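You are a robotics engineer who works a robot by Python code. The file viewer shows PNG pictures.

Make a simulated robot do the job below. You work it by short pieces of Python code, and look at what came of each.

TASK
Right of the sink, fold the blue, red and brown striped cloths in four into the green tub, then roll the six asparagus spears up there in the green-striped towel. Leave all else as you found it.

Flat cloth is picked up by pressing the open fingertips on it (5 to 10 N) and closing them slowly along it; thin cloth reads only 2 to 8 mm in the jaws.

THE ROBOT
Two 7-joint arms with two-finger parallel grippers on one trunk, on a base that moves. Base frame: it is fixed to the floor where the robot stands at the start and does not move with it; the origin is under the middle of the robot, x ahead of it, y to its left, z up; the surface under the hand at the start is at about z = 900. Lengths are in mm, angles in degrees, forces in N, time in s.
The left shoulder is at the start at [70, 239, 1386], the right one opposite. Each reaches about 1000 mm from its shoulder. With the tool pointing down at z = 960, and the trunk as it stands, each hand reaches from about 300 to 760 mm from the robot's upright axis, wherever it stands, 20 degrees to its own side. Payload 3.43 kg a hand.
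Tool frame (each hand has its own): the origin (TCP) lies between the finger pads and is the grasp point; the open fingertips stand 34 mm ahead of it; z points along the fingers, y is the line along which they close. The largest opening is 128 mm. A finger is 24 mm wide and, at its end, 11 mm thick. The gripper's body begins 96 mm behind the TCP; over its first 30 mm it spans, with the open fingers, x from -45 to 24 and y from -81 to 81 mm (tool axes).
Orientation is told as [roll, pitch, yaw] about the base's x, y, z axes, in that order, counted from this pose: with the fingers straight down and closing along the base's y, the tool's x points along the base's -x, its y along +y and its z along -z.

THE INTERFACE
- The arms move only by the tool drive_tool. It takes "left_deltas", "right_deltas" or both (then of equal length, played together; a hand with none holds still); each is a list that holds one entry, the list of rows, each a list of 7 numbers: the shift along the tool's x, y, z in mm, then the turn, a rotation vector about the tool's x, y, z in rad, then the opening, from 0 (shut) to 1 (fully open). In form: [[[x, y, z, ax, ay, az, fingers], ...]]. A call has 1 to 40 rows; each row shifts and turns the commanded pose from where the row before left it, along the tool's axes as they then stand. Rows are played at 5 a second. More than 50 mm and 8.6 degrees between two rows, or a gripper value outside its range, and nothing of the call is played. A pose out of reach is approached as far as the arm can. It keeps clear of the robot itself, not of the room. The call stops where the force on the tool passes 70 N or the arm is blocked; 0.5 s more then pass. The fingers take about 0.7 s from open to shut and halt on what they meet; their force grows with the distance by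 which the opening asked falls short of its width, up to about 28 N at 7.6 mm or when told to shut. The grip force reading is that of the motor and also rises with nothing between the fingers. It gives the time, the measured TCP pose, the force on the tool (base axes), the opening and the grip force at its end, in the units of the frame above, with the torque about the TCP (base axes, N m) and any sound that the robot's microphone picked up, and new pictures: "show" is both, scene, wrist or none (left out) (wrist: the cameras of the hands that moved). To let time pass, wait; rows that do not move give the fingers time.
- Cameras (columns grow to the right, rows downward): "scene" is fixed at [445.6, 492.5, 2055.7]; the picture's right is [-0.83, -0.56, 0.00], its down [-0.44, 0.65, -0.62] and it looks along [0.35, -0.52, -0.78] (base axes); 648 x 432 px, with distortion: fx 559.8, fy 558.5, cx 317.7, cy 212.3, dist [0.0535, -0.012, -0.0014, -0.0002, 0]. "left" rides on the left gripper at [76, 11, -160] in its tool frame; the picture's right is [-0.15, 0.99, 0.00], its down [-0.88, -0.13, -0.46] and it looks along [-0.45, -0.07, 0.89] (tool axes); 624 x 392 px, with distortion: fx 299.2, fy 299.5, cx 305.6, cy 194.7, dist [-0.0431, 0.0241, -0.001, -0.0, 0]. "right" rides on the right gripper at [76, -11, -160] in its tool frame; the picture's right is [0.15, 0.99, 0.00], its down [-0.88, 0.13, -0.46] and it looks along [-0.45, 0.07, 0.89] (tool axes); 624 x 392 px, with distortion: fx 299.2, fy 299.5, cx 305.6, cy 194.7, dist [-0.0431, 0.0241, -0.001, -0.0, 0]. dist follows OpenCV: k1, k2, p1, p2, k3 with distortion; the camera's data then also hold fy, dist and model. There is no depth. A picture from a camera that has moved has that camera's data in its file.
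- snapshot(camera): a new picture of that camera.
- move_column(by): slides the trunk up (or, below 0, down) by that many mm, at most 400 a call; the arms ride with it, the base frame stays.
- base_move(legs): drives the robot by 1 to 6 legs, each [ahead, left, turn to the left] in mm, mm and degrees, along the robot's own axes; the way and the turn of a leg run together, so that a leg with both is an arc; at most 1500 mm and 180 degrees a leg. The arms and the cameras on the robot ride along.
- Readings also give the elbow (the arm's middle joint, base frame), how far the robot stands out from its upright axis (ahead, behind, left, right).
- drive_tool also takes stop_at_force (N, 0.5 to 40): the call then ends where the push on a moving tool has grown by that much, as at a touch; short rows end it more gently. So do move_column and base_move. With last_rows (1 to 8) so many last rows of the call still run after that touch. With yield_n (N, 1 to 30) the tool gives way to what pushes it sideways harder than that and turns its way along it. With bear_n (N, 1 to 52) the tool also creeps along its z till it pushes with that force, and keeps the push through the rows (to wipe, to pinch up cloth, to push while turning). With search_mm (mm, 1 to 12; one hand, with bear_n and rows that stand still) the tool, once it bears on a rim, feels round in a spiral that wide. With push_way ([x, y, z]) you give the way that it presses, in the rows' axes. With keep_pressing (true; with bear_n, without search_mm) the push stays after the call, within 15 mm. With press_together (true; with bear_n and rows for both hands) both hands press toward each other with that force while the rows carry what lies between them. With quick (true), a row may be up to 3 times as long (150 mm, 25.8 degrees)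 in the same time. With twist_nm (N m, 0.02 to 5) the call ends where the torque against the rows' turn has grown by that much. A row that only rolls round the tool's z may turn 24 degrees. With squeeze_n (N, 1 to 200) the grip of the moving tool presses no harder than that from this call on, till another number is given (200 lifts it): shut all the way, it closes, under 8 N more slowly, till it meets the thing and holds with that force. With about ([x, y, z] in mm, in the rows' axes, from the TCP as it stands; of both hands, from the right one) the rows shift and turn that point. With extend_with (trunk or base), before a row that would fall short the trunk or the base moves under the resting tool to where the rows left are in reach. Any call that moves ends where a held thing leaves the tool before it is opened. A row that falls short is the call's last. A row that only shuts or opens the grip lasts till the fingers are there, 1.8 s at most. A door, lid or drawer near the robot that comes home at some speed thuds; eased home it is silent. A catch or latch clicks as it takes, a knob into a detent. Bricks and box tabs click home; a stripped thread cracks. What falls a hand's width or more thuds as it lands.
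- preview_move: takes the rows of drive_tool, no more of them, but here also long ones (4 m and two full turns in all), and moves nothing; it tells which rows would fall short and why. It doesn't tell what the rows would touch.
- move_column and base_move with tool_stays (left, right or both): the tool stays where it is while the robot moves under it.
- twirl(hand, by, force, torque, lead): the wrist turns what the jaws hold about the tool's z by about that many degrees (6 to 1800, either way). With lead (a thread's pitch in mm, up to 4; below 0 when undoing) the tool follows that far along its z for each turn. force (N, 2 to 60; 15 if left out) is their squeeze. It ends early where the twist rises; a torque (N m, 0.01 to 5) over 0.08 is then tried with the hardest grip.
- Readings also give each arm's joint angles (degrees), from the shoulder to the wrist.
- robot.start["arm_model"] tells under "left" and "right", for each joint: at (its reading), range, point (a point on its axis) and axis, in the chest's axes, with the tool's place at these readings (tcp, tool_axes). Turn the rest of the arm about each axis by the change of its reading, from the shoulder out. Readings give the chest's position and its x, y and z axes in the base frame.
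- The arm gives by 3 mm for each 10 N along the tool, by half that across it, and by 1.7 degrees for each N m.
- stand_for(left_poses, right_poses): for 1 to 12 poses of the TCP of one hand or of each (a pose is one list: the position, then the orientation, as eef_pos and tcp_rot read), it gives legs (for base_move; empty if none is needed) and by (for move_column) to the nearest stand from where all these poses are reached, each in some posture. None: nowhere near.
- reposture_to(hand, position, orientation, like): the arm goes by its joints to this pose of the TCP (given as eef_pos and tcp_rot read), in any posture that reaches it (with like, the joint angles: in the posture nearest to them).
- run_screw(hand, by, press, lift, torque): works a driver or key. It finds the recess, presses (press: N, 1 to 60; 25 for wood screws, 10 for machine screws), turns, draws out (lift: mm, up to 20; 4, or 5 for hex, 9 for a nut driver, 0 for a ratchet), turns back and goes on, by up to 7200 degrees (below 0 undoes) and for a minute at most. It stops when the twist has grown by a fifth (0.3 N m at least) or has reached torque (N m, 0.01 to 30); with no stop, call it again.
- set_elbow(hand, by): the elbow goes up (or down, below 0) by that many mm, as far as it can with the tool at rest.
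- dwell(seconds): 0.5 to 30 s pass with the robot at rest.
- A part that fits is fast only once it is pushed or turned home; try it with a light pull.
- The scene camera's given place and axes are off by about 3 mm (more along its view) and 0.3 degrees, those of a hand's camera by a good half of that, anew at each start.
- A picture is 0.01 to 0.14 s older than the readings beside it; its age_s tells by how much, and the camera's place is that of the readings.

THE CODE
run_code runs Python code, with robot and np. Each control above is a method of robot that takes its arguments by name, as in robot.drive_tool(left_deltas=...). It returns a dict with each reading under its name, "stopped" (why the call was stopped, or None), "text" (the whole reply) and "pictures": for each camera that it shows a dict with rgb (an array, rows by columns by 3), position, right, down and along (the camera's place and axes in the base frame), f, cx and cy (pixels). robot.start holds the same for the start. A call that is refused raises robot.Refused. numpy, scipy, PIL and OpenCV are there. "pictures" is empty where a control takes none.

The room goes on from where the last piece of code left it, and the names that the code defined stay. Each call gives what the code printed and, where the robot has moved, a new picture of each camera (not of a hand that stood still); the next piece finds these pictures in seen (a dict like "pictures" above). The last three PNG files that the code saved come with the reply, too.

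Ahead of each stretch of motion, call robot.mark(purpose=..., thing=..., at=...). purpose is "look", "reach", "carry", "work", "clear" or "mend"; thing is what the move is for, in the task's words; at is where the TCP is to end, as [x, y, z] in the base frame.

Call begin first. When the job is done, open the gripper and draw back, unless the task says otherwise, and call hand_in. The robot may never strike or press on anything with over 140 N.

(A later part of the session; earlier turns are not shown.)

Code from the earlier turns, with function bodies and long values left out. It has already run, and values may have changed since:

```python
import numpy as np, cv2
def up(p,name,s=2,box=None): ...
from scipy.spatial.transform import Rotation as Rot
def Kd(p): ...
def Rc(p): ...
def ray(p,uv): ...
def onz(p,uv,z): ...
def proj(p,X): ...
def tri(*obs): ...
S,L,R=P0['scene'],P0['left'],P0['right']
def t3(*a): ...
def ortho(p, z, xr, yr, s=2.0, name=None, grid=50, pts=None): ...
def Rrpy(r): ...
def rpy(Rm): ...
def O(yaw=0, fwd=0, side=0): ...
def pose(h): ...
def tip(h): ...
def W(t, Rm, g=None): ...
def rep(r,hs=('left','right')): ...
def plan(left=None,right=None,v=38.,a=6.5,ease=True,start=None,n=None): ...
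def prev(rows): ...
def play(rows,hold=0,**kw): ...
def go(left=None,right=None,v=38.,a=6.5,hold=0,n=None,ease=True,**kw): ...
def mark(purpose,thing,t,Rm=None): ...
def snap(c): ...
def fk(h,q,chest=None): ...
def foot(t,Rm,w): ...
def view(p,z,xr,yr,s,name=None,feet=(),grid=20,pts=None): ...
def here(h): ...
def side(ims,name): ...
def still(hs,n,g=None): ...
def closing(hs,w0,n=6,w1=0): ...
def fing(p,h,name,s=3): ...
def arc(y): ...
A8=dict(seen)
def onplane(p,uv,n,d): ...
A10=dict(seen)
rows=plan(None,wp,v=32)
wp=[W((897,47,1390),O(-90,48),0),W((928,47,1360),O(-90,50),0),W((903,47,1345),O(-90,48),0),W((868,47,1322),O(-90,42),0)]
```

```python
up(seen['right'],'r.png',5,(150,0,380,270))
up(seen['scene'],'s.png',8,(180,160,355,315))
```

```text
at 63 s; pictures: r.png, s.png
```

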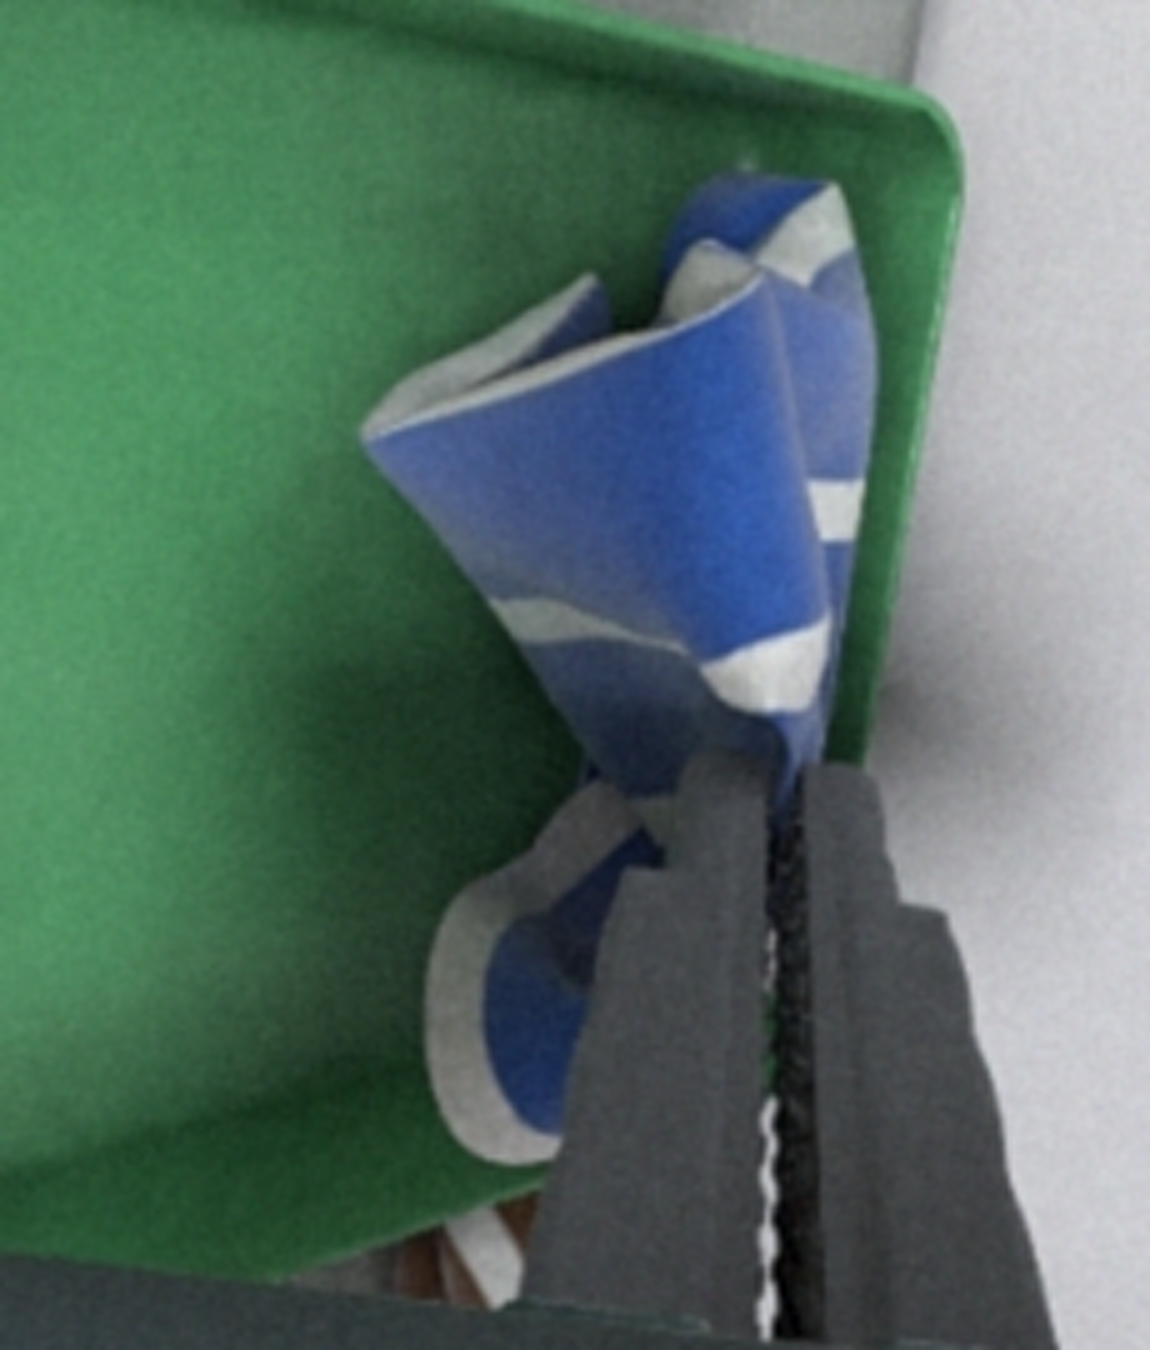

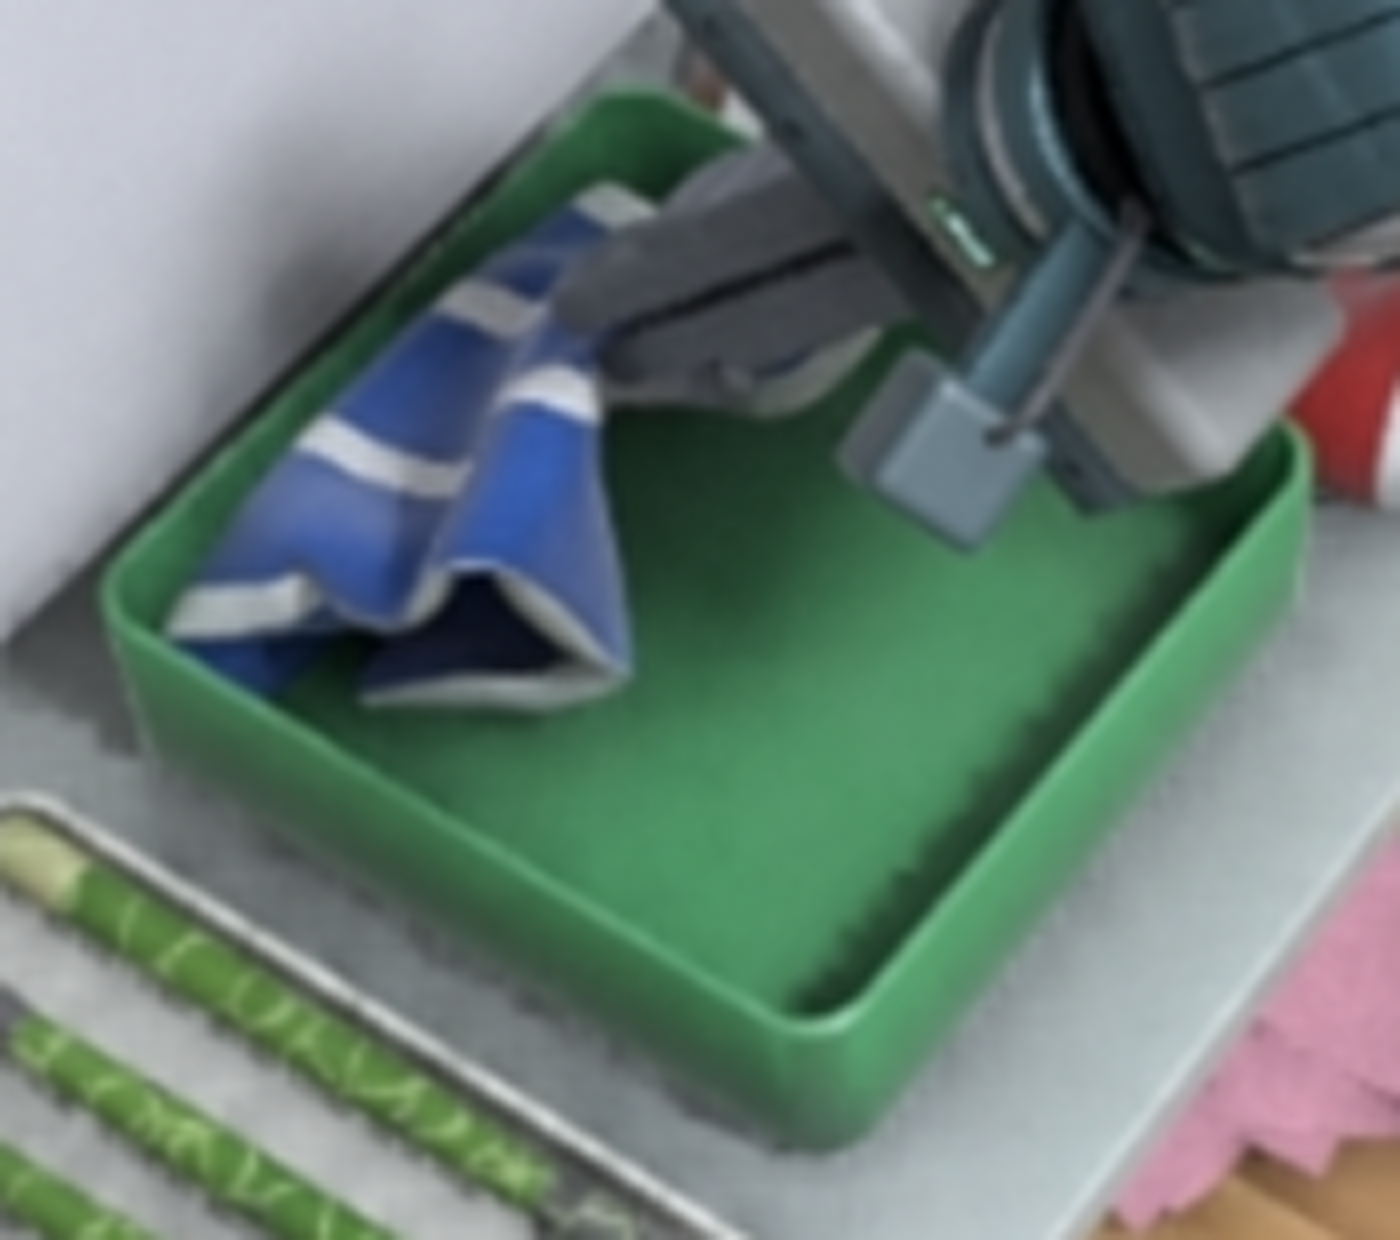

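```python
wp=[W((830,47,1298),O(-90,36),0),W((798,47,1262),O(-90,27),0)]
r=go(None,wp,v=14)
up(r['pictures']['right'] if 'right' in r['pictures'] else snap('right'),'r.png',4,(150,0,480,270))
up(snap('scene'),'s.png',8,(180,160,355,315))
```

```text
t 65.7 stopped: None
  right tip [ 798.4   46.8 1261.8] rpy [26.8, 0.3, -90.0] F [-0.5, 1.0, 0.2] w 2.9 gf 28.0 q [115, 2, -116, 68, -82, 65, -25] elb [466.0, -223.0, 1555.0]
  | right joints allow a turn about the tool's z of: [210.0, -140.0]
at 66 s; pictures: scene, right, r.png, s.png
```

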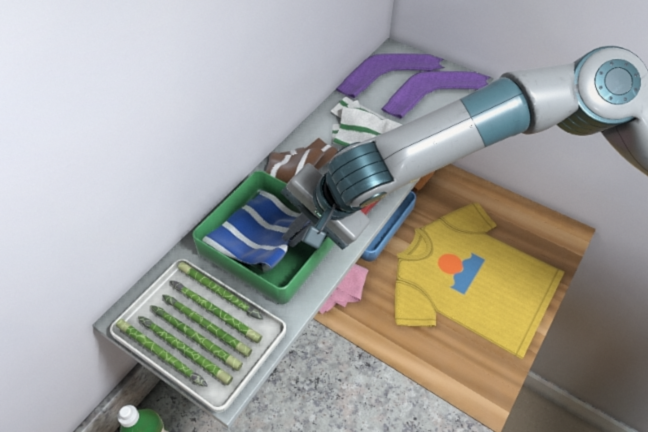

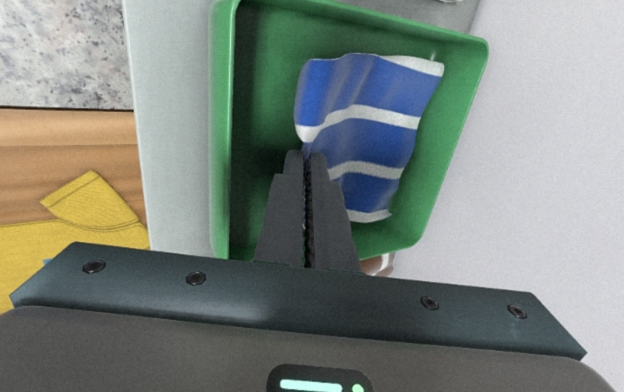

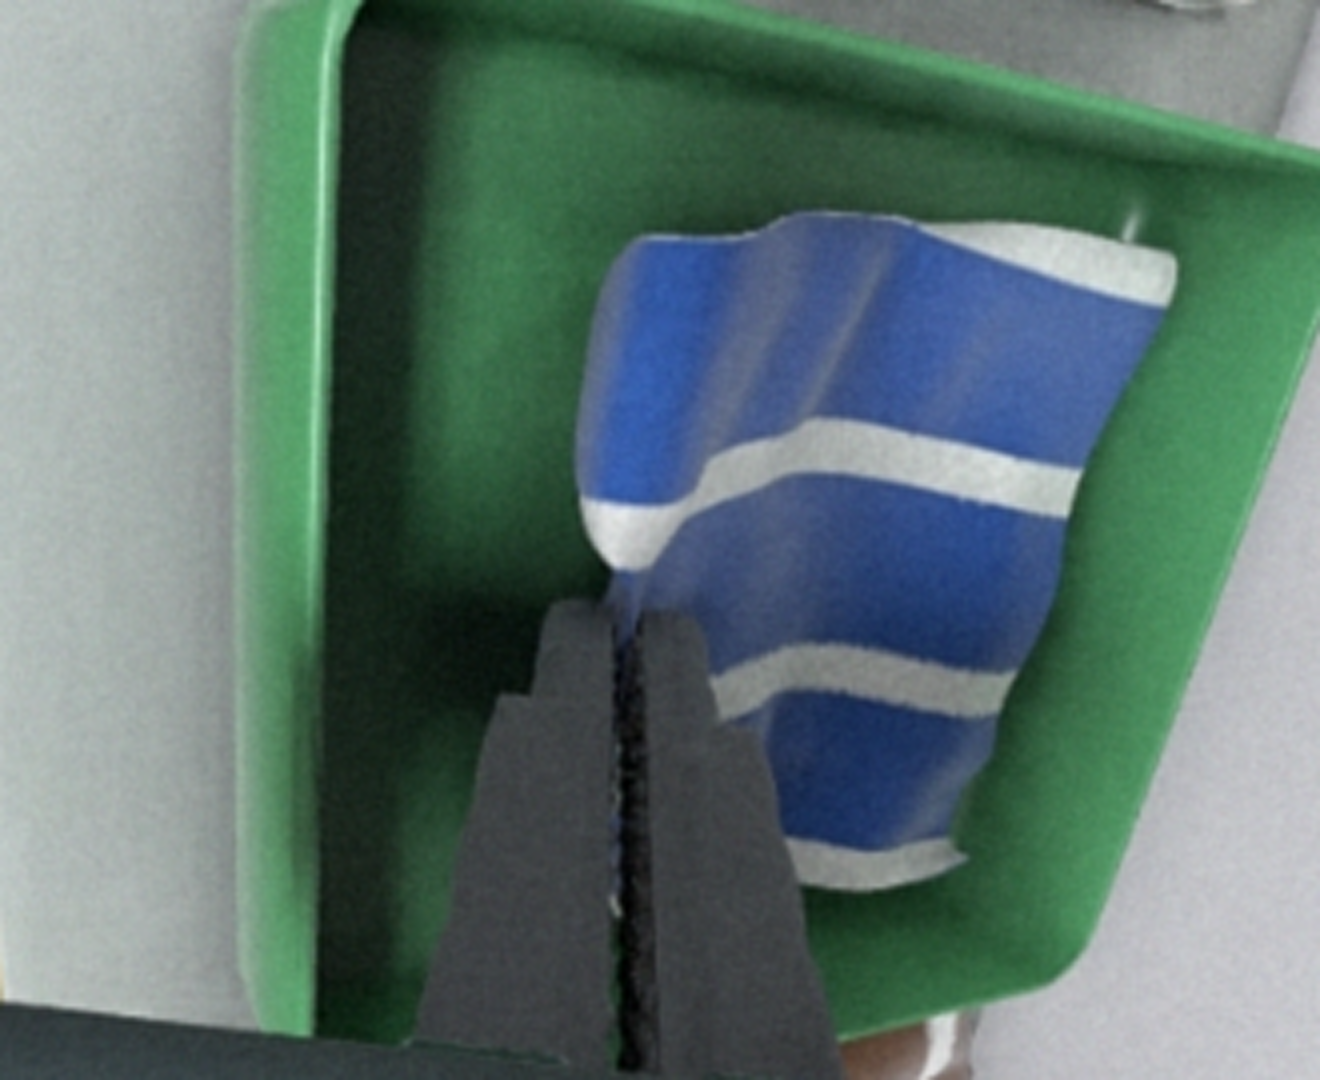

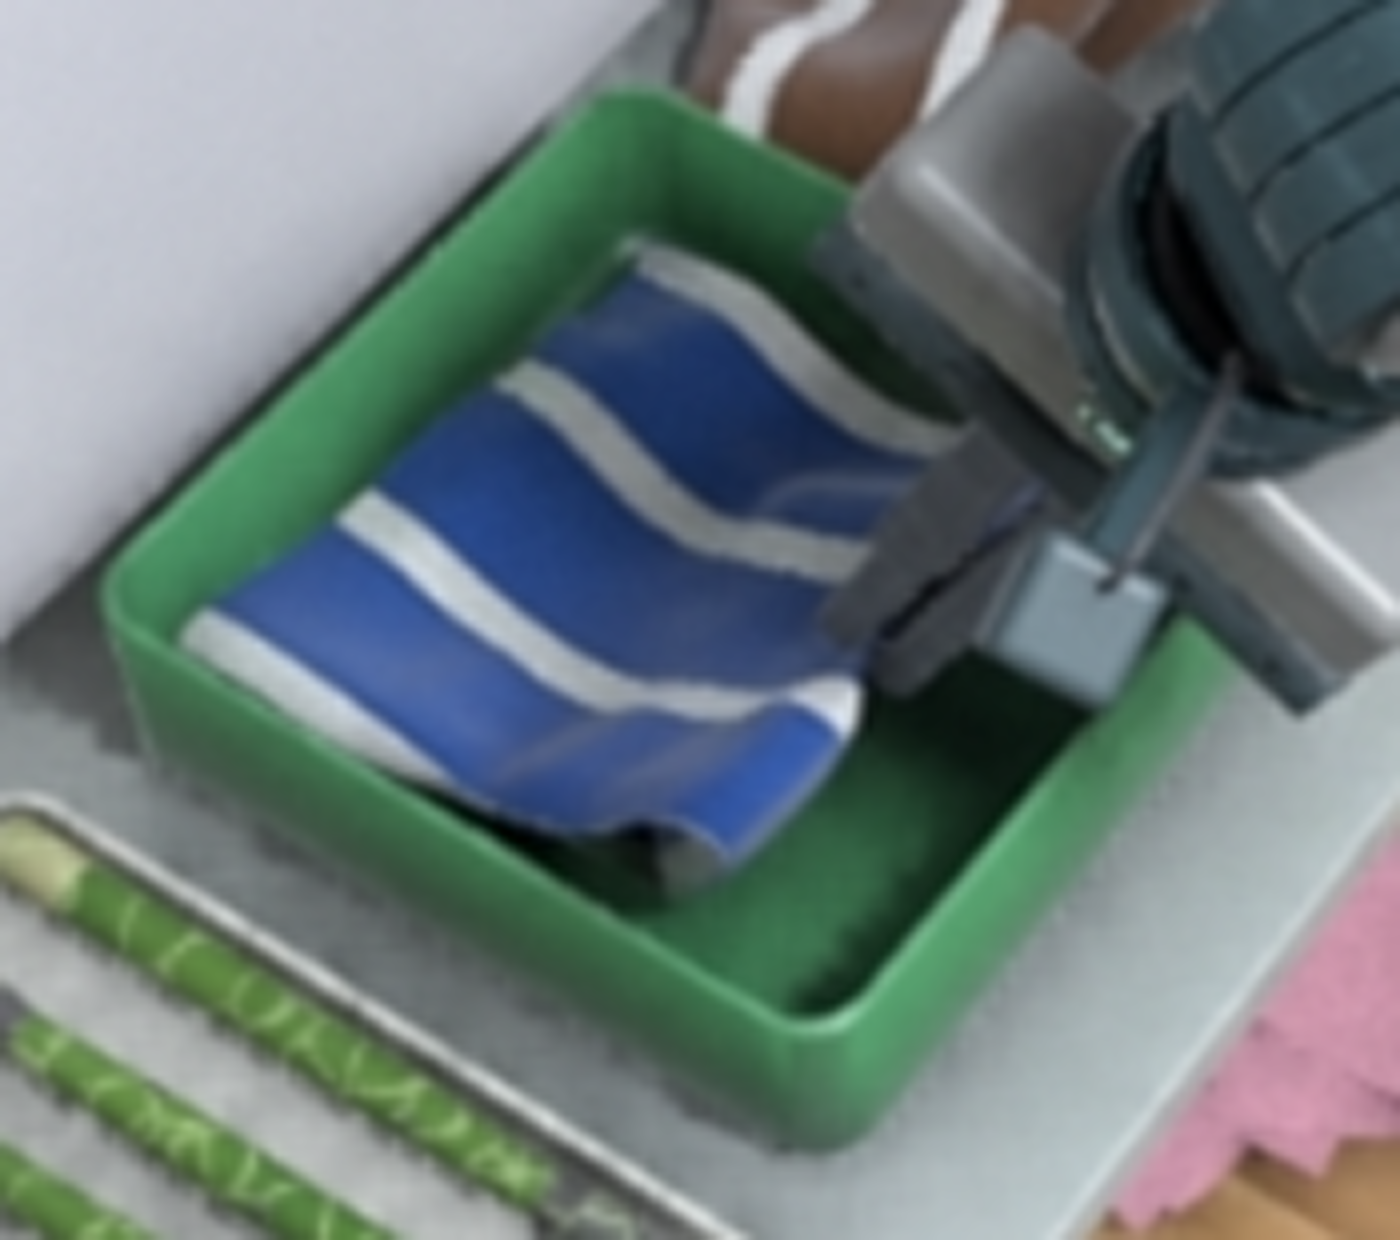

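```python
r=go(None,[W((786,47,1240),O(-90,19),0)],v=8,stop_at_force=6)
mark('clear','blue striped cloth',(770,40,1330),O(-90,19))
r=go(None,[W((786,47,1242),O(-90,19),16),W((772,47,1290),O(-90,19),18)],v=[1,14],n=8)
up(snap('right'),'r.png',4,(150,0,480,270))
up(snap('scene'),'s.png',8,(180,160,355,315))
```

```text
t 67.3 stopped: None
  right tip [ 785.9   47.2 1240.7] rpy [19.3, -0.3, -89.9] F [-0.1, 0.8, -0.1] w 2.9 gf 27.6 q [112, 0, -114, 62, -76, 70, -31] elb [473.0, -212.0, 1535.1]
  | right joints allow a turn about the tool's z of: [210.0, -140.0]
t 69.7 stopped: None
  right tip [ 772.3   47.1 1290. ] rpy [18.8, 0.0, -90.4] F [-0.3, 0.9, -0.6] w 16.1 gf 0.1 q [115, 1, -111, 62, -74, 74, -32] elb [463.0, -216.0, 1561.0]
  | right joints allow a turn about the tool's z of: [220.0, -140.0]
at 70 s; pictures: scene, right, r.png, s.png
```

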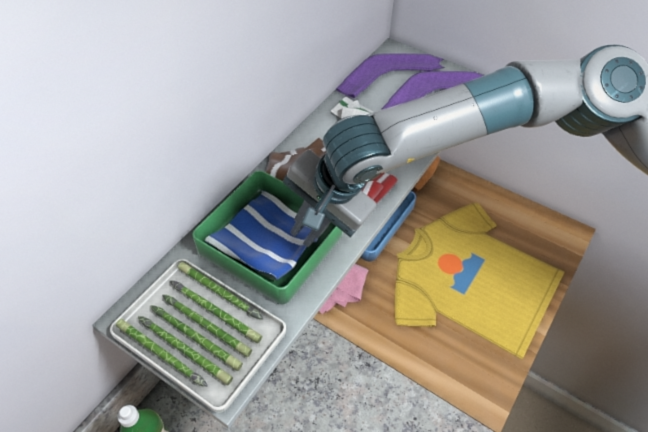

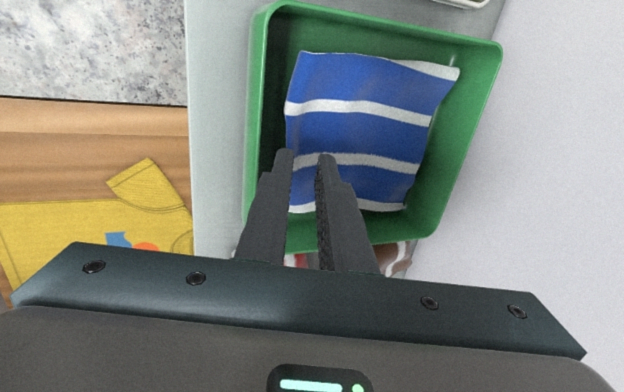

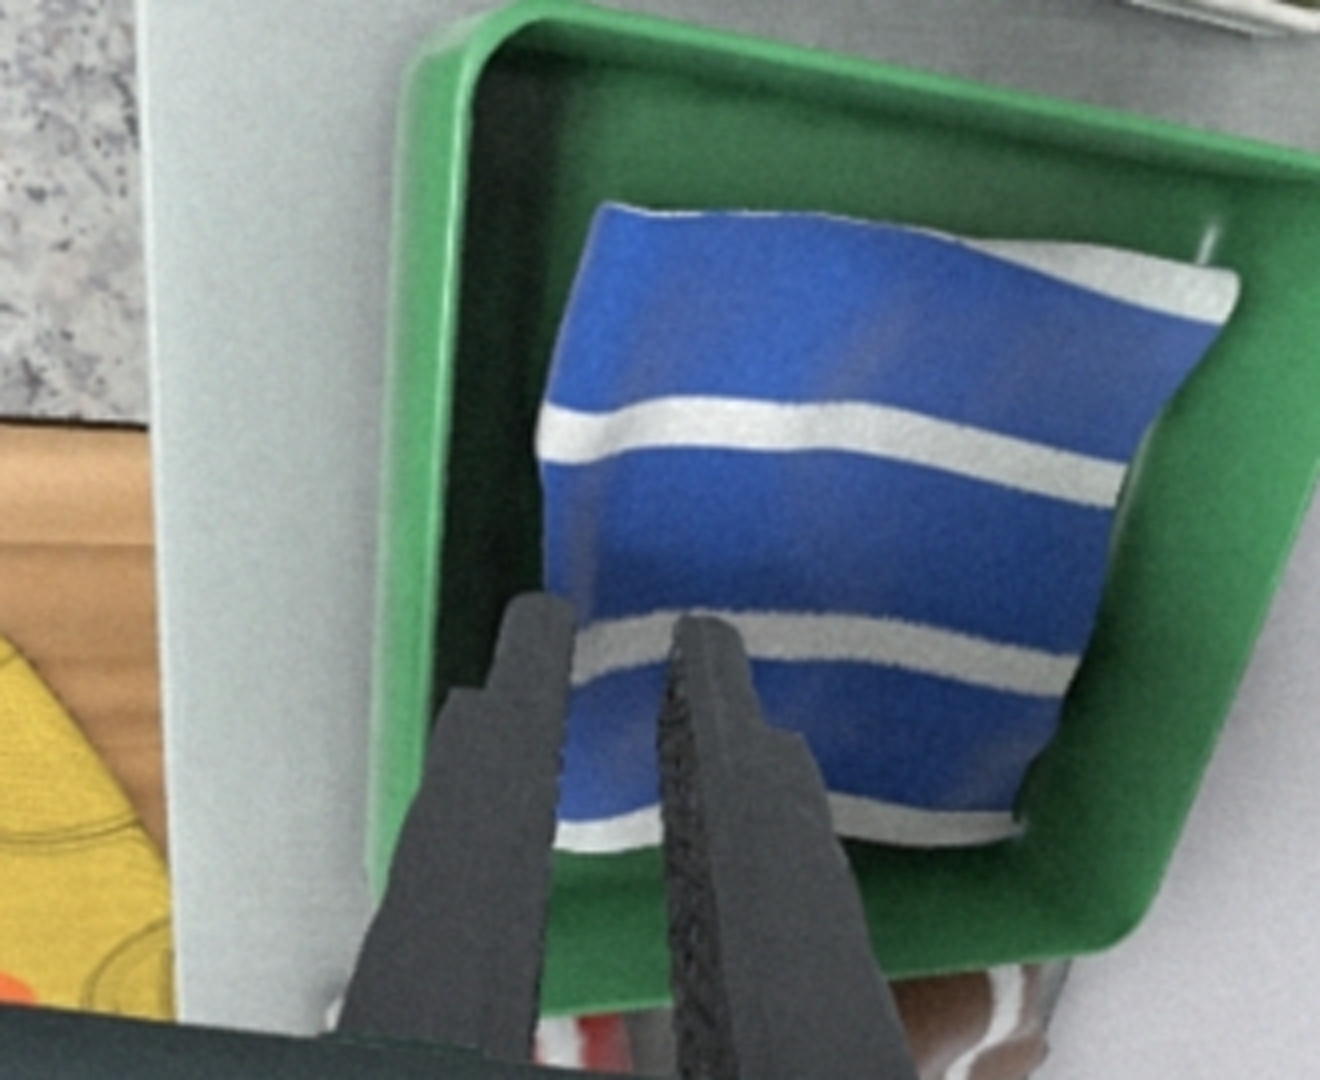

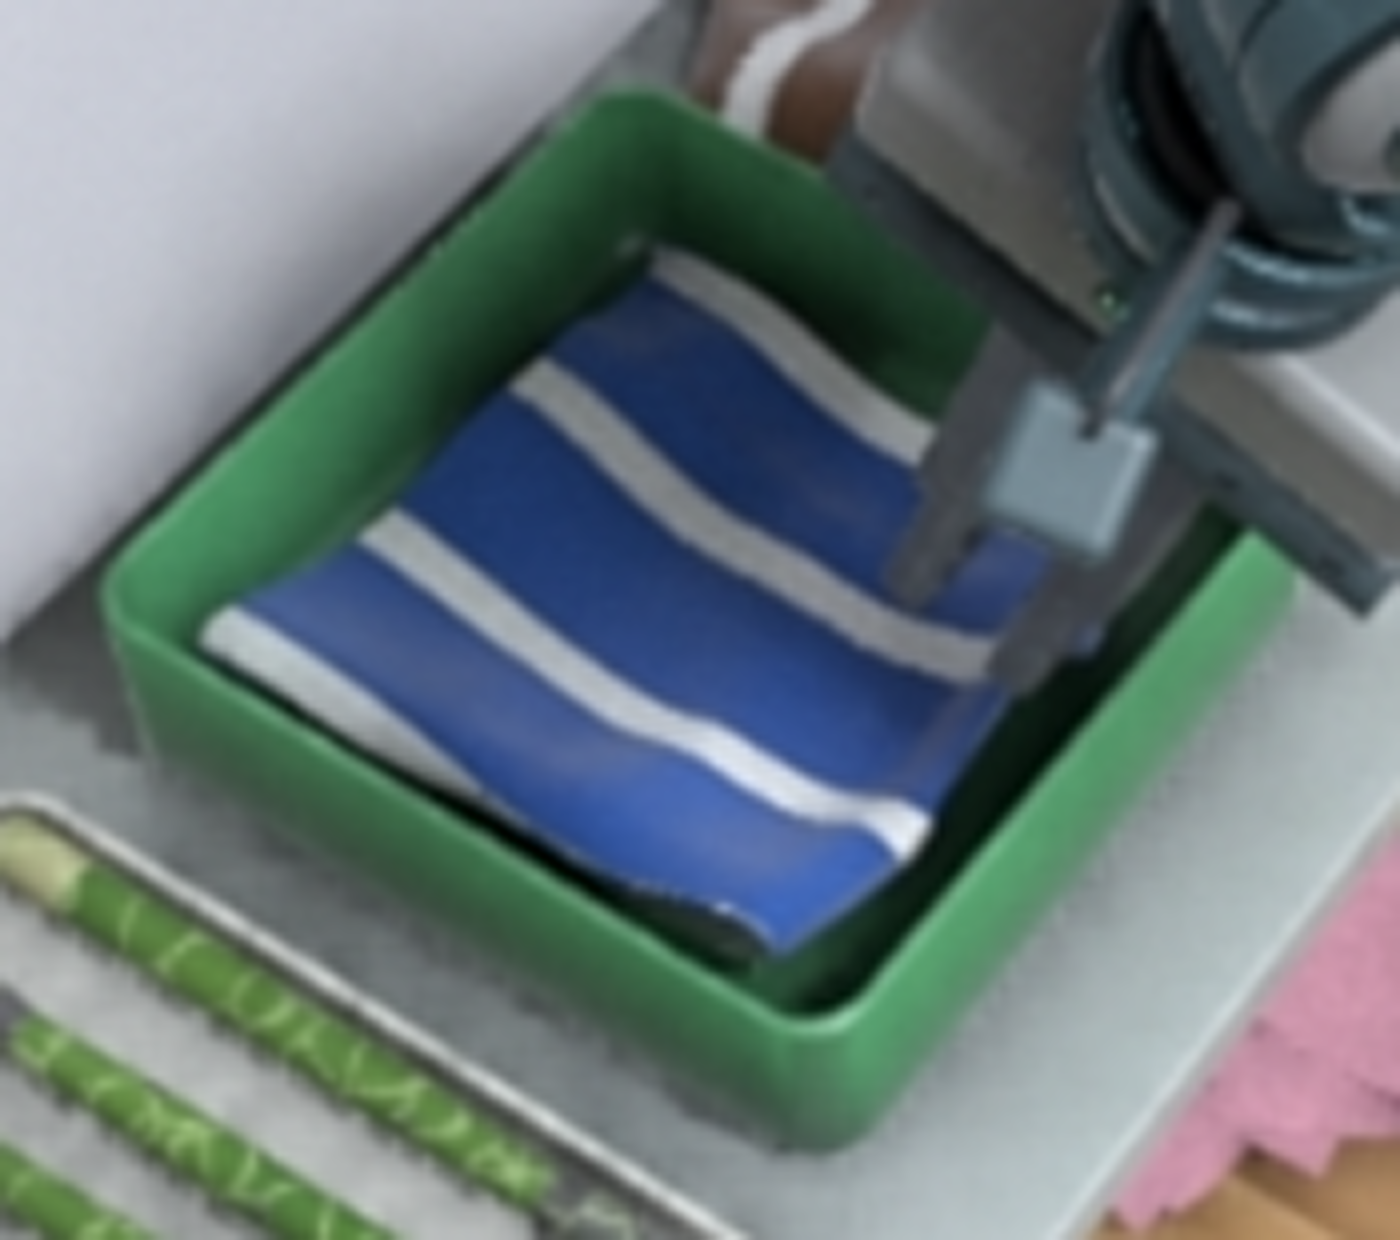

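```python
B2=dict(seen)
def g32(im): 
    g=cv2.cvtColor(im,cv2.COLOR_RGB2GRAY).astype(np.float32); return cv2.GaussianBlur(g,(0,0),2)-cv2.GaussianBlur(g,(0,0),14)
def shift(p,q,z,xr,yr,m=25):
    a=g32(ortho(p,z,(xr[0]-m,xr[1]+m),(yr[0]-m,yr[1]+m),1,None,0)); b=g32(ortho(q,z,xr,yr,1,None,0))
    c=cv2.matchTemplate(a,b,cv2.TM_CCOEFF_NORMED); i,j=np.unravel_index(c.argmax(),c.shape)
    return m-i,m-j,round(float(c.max()),2)   # how far p shows it from where q does (x,y)
for z in (906,910,914):
    print(z,'L0 vs A10left',shift(L,A10['left'],z,(630,700),(290,345)),'R0 vs L0',shift(R,L,z,(360,470),(30,300)),'A8r vs L0',shift(L,A10['right'],z,(440,465),(60,280)))
print(shift(B2['scene'],A8['right'],912,(670,760),(20,120)))
print(shift(S,R,905,(520,640),(-390,-240)))
```

```text
906 L0 vs A10left (np.int64(-19), np.int64(4), 0.22) R0 vs L0 (np.int64(-3), np.int64(0), 0.94) A8r vs L0 (np.int64(3), np.int64(0), 0.35)
910 L0 vs A10left (np.int64(-17), np.int64(-23), 0.21) R0 vs L0 (np.int64(-3), np.int64(-3), 0.94) A8r vs L0 (np.int64(2), np.int64(0), 0.33)
914 L0 vs A10left (np.int64(-18), np.int64(-24), 0.2) R0 vs L0 (np.int64(-2), np.int64(-5), 0.94) A8r vs L0 (np.int64(1), np.int64(1), 0.31)
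(np.int64(14), np.int64(1), 0.65)
(np.int64(8), np.int64(4), 0.97)
at 70 s; pictures: none, as the robot has not moved
```

```python
from scipy.optimize import least_squares
obs=[((715,70,912),(729,71,912)),((582,-315,905),(589,-313,905)),((741,47,1270),(754,47,1270)),((850,-47,1270),(864,-49,1270)),((610,20,914),(623,20,914))]
uvs=[proj(S,b)[0] for a,b in obs]
def adj(p,x):
    q=dict(p);Rr=Rot.from_rotvec(np.radians(x[:3])).as_matrix()
    for k in('right','down','along'): q[k]=Rr@np.array(p[k])
    q['position']=np.array(p['position'])+x[3:];return q
def res(x): 
    q=adj(S,x); return np.r_[np.concatenate([(proj(q,a)[0]-uv)/0.7 for (a,b),uv in zip(obs,uvs)]),x[:3]/0.3,x[3:]/3]
XS=least_squares(res,np.zeros(6)).x;print(XS.round(2),res(XS).round(1))
def SC(p): return adj(p,XS)
def zp(u,v,s,o): return (o[0]+(u+0.5)/s-0.5,o[1]+(v+0.5)/s-0.5)
s2=SC(B2['scene']);w=B2['right']
for n,a,b in [('farleft',(205,630),(1238,285)),('nearleft',(783,950),(605,203)),('farright',(655,250),(1025,830)),('stripe1 far',(378,525),(1122,487)),('stripe2 far',(527,372),(1072,676)),('stripe1 near',(915,840),(540,435))]:
    print(n,tri((s2,zp(*a,8,(180,160))),(w,zp(*b,4,(150,0)))))
up(S,'s.png',10,(255,85,425,235))
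side([ortho(SC(S),1222,(680,1000),(-420,-40),3.5,None,grid=20)],'a.png')
```

```text
[-0.05  0.39  0.16 -5.57 -2.56 -3.56] [ 0.4  0.2 -2.1 -1.8  1.2  0.3  1.   0.6 -0.2  0.9 -0.2  1.3  0.5 -1.9
 -0.9 -1.2]
farleft (array([ 932.4,  118.4, 1236.3]), [0.8, 0.8])
nearleft (array([ 772.7,  116.2, 1246.8]), [0.3, 0.3])
farright (array([ 915.7,  -22.9, 1243.2]), [0.5, 0.5])
stripe1 far (array([ 926.4,   68.2, 1226.2]), [0.2, 0.2])
stripe2 far (array([ 920.3,   20.2, 1237.2]), [0.7, 0.7])
stripe1 near (array([ 769.4,   72.8, 1236.3]), [0.6, 0.6])
at 70 s; pictures: s.png, a.png
```

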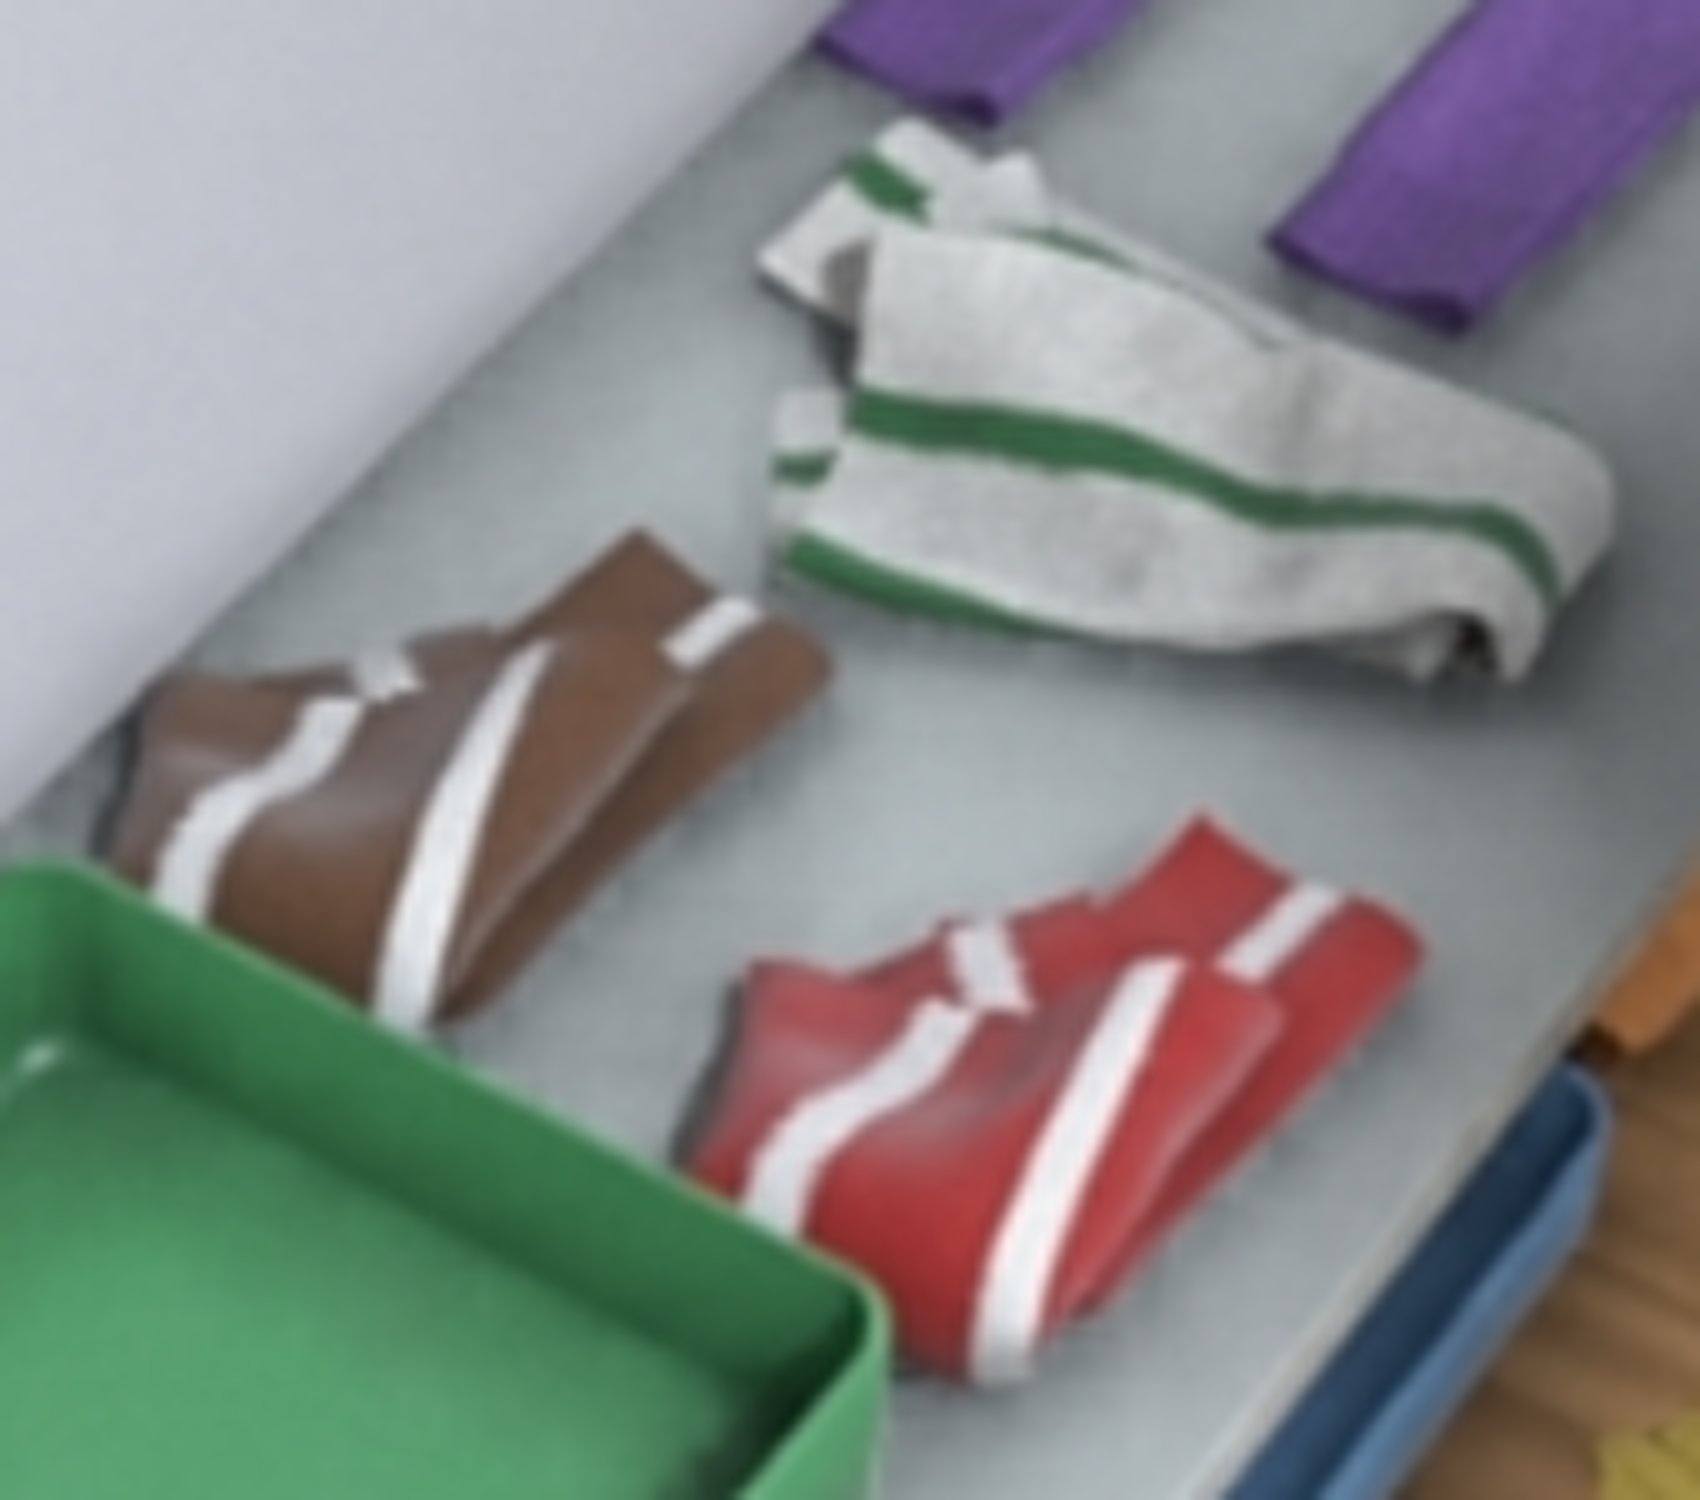

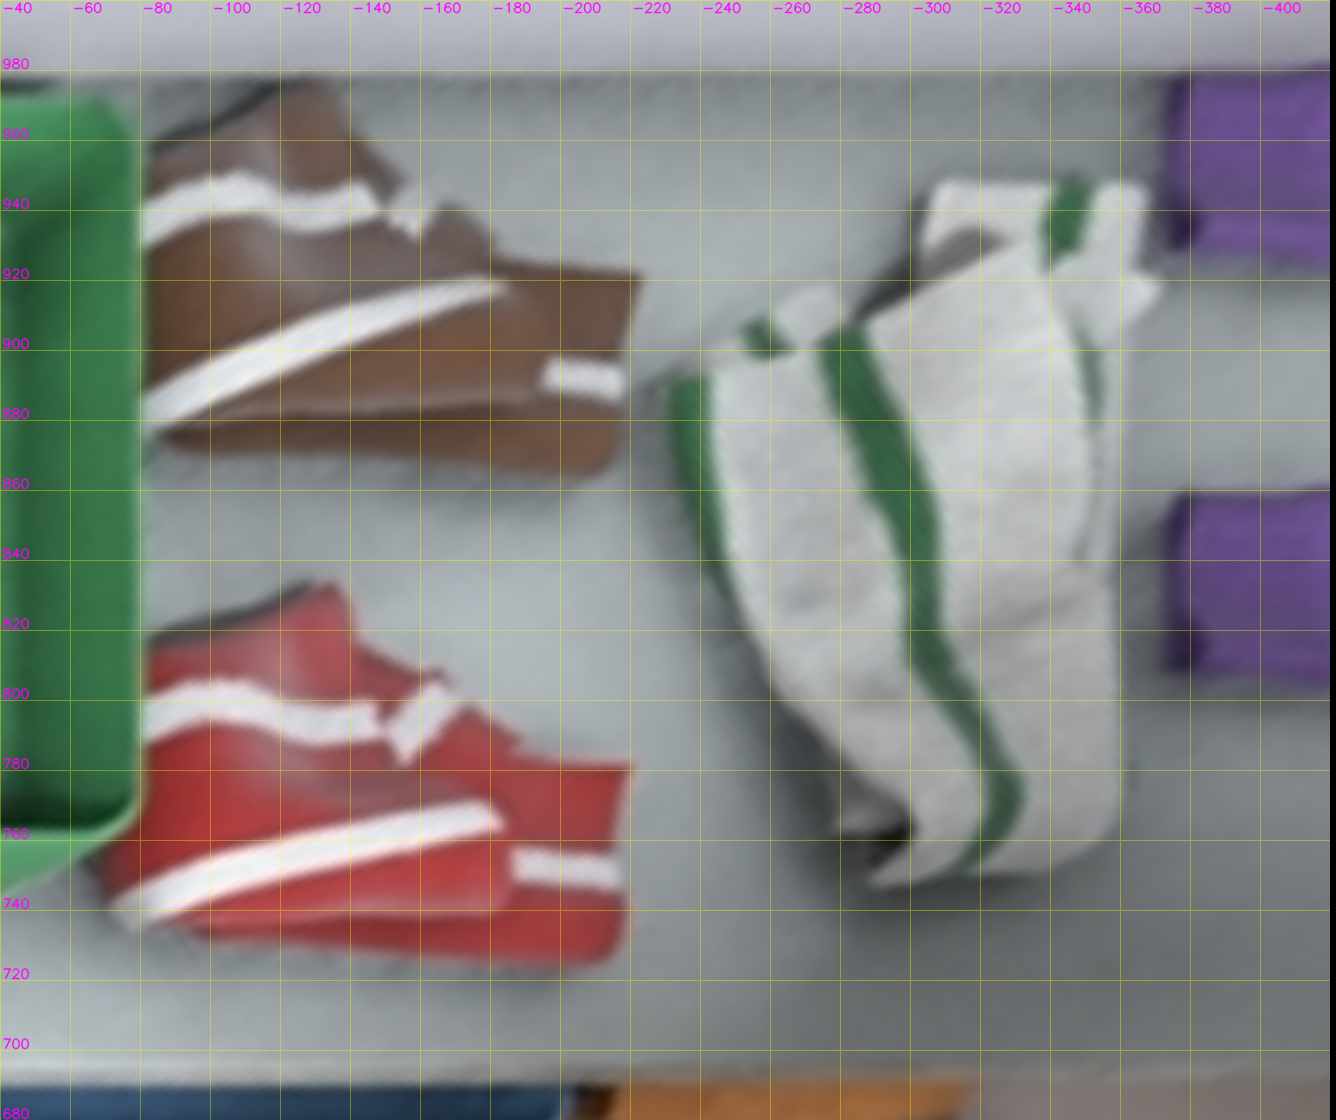

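```python
mark('reach','red striped cloth',(795,-135,1325),O(-90,15))
r=go(None,[W((775,20,1320),O(-90,18),30),W((795,-135,1325),O(-90,15),70)],v=30)
C1=snap('right')
up(C1,'r.png',4,(120,0,520,280))
ortho(C1,1228,(690,990),(-280,-40),4,'a.png',20);
```

```text
t 71.9 stopped: None
  right tip [ 795.7 -135.9 1325.2] rpy [15.2, 0.2, -89.6] F [-0.5, 0.8, 0.2] w 69.9 gf 0.0 q [117, 18, -111, 64, -72, 79, -48] elb [447.0, -341.0, 1567.0]
  | right joints allow a turn about the tool's z of: [230.0, -120.0]
at 72 s; pictures: scene, right, r.png, a.png
```

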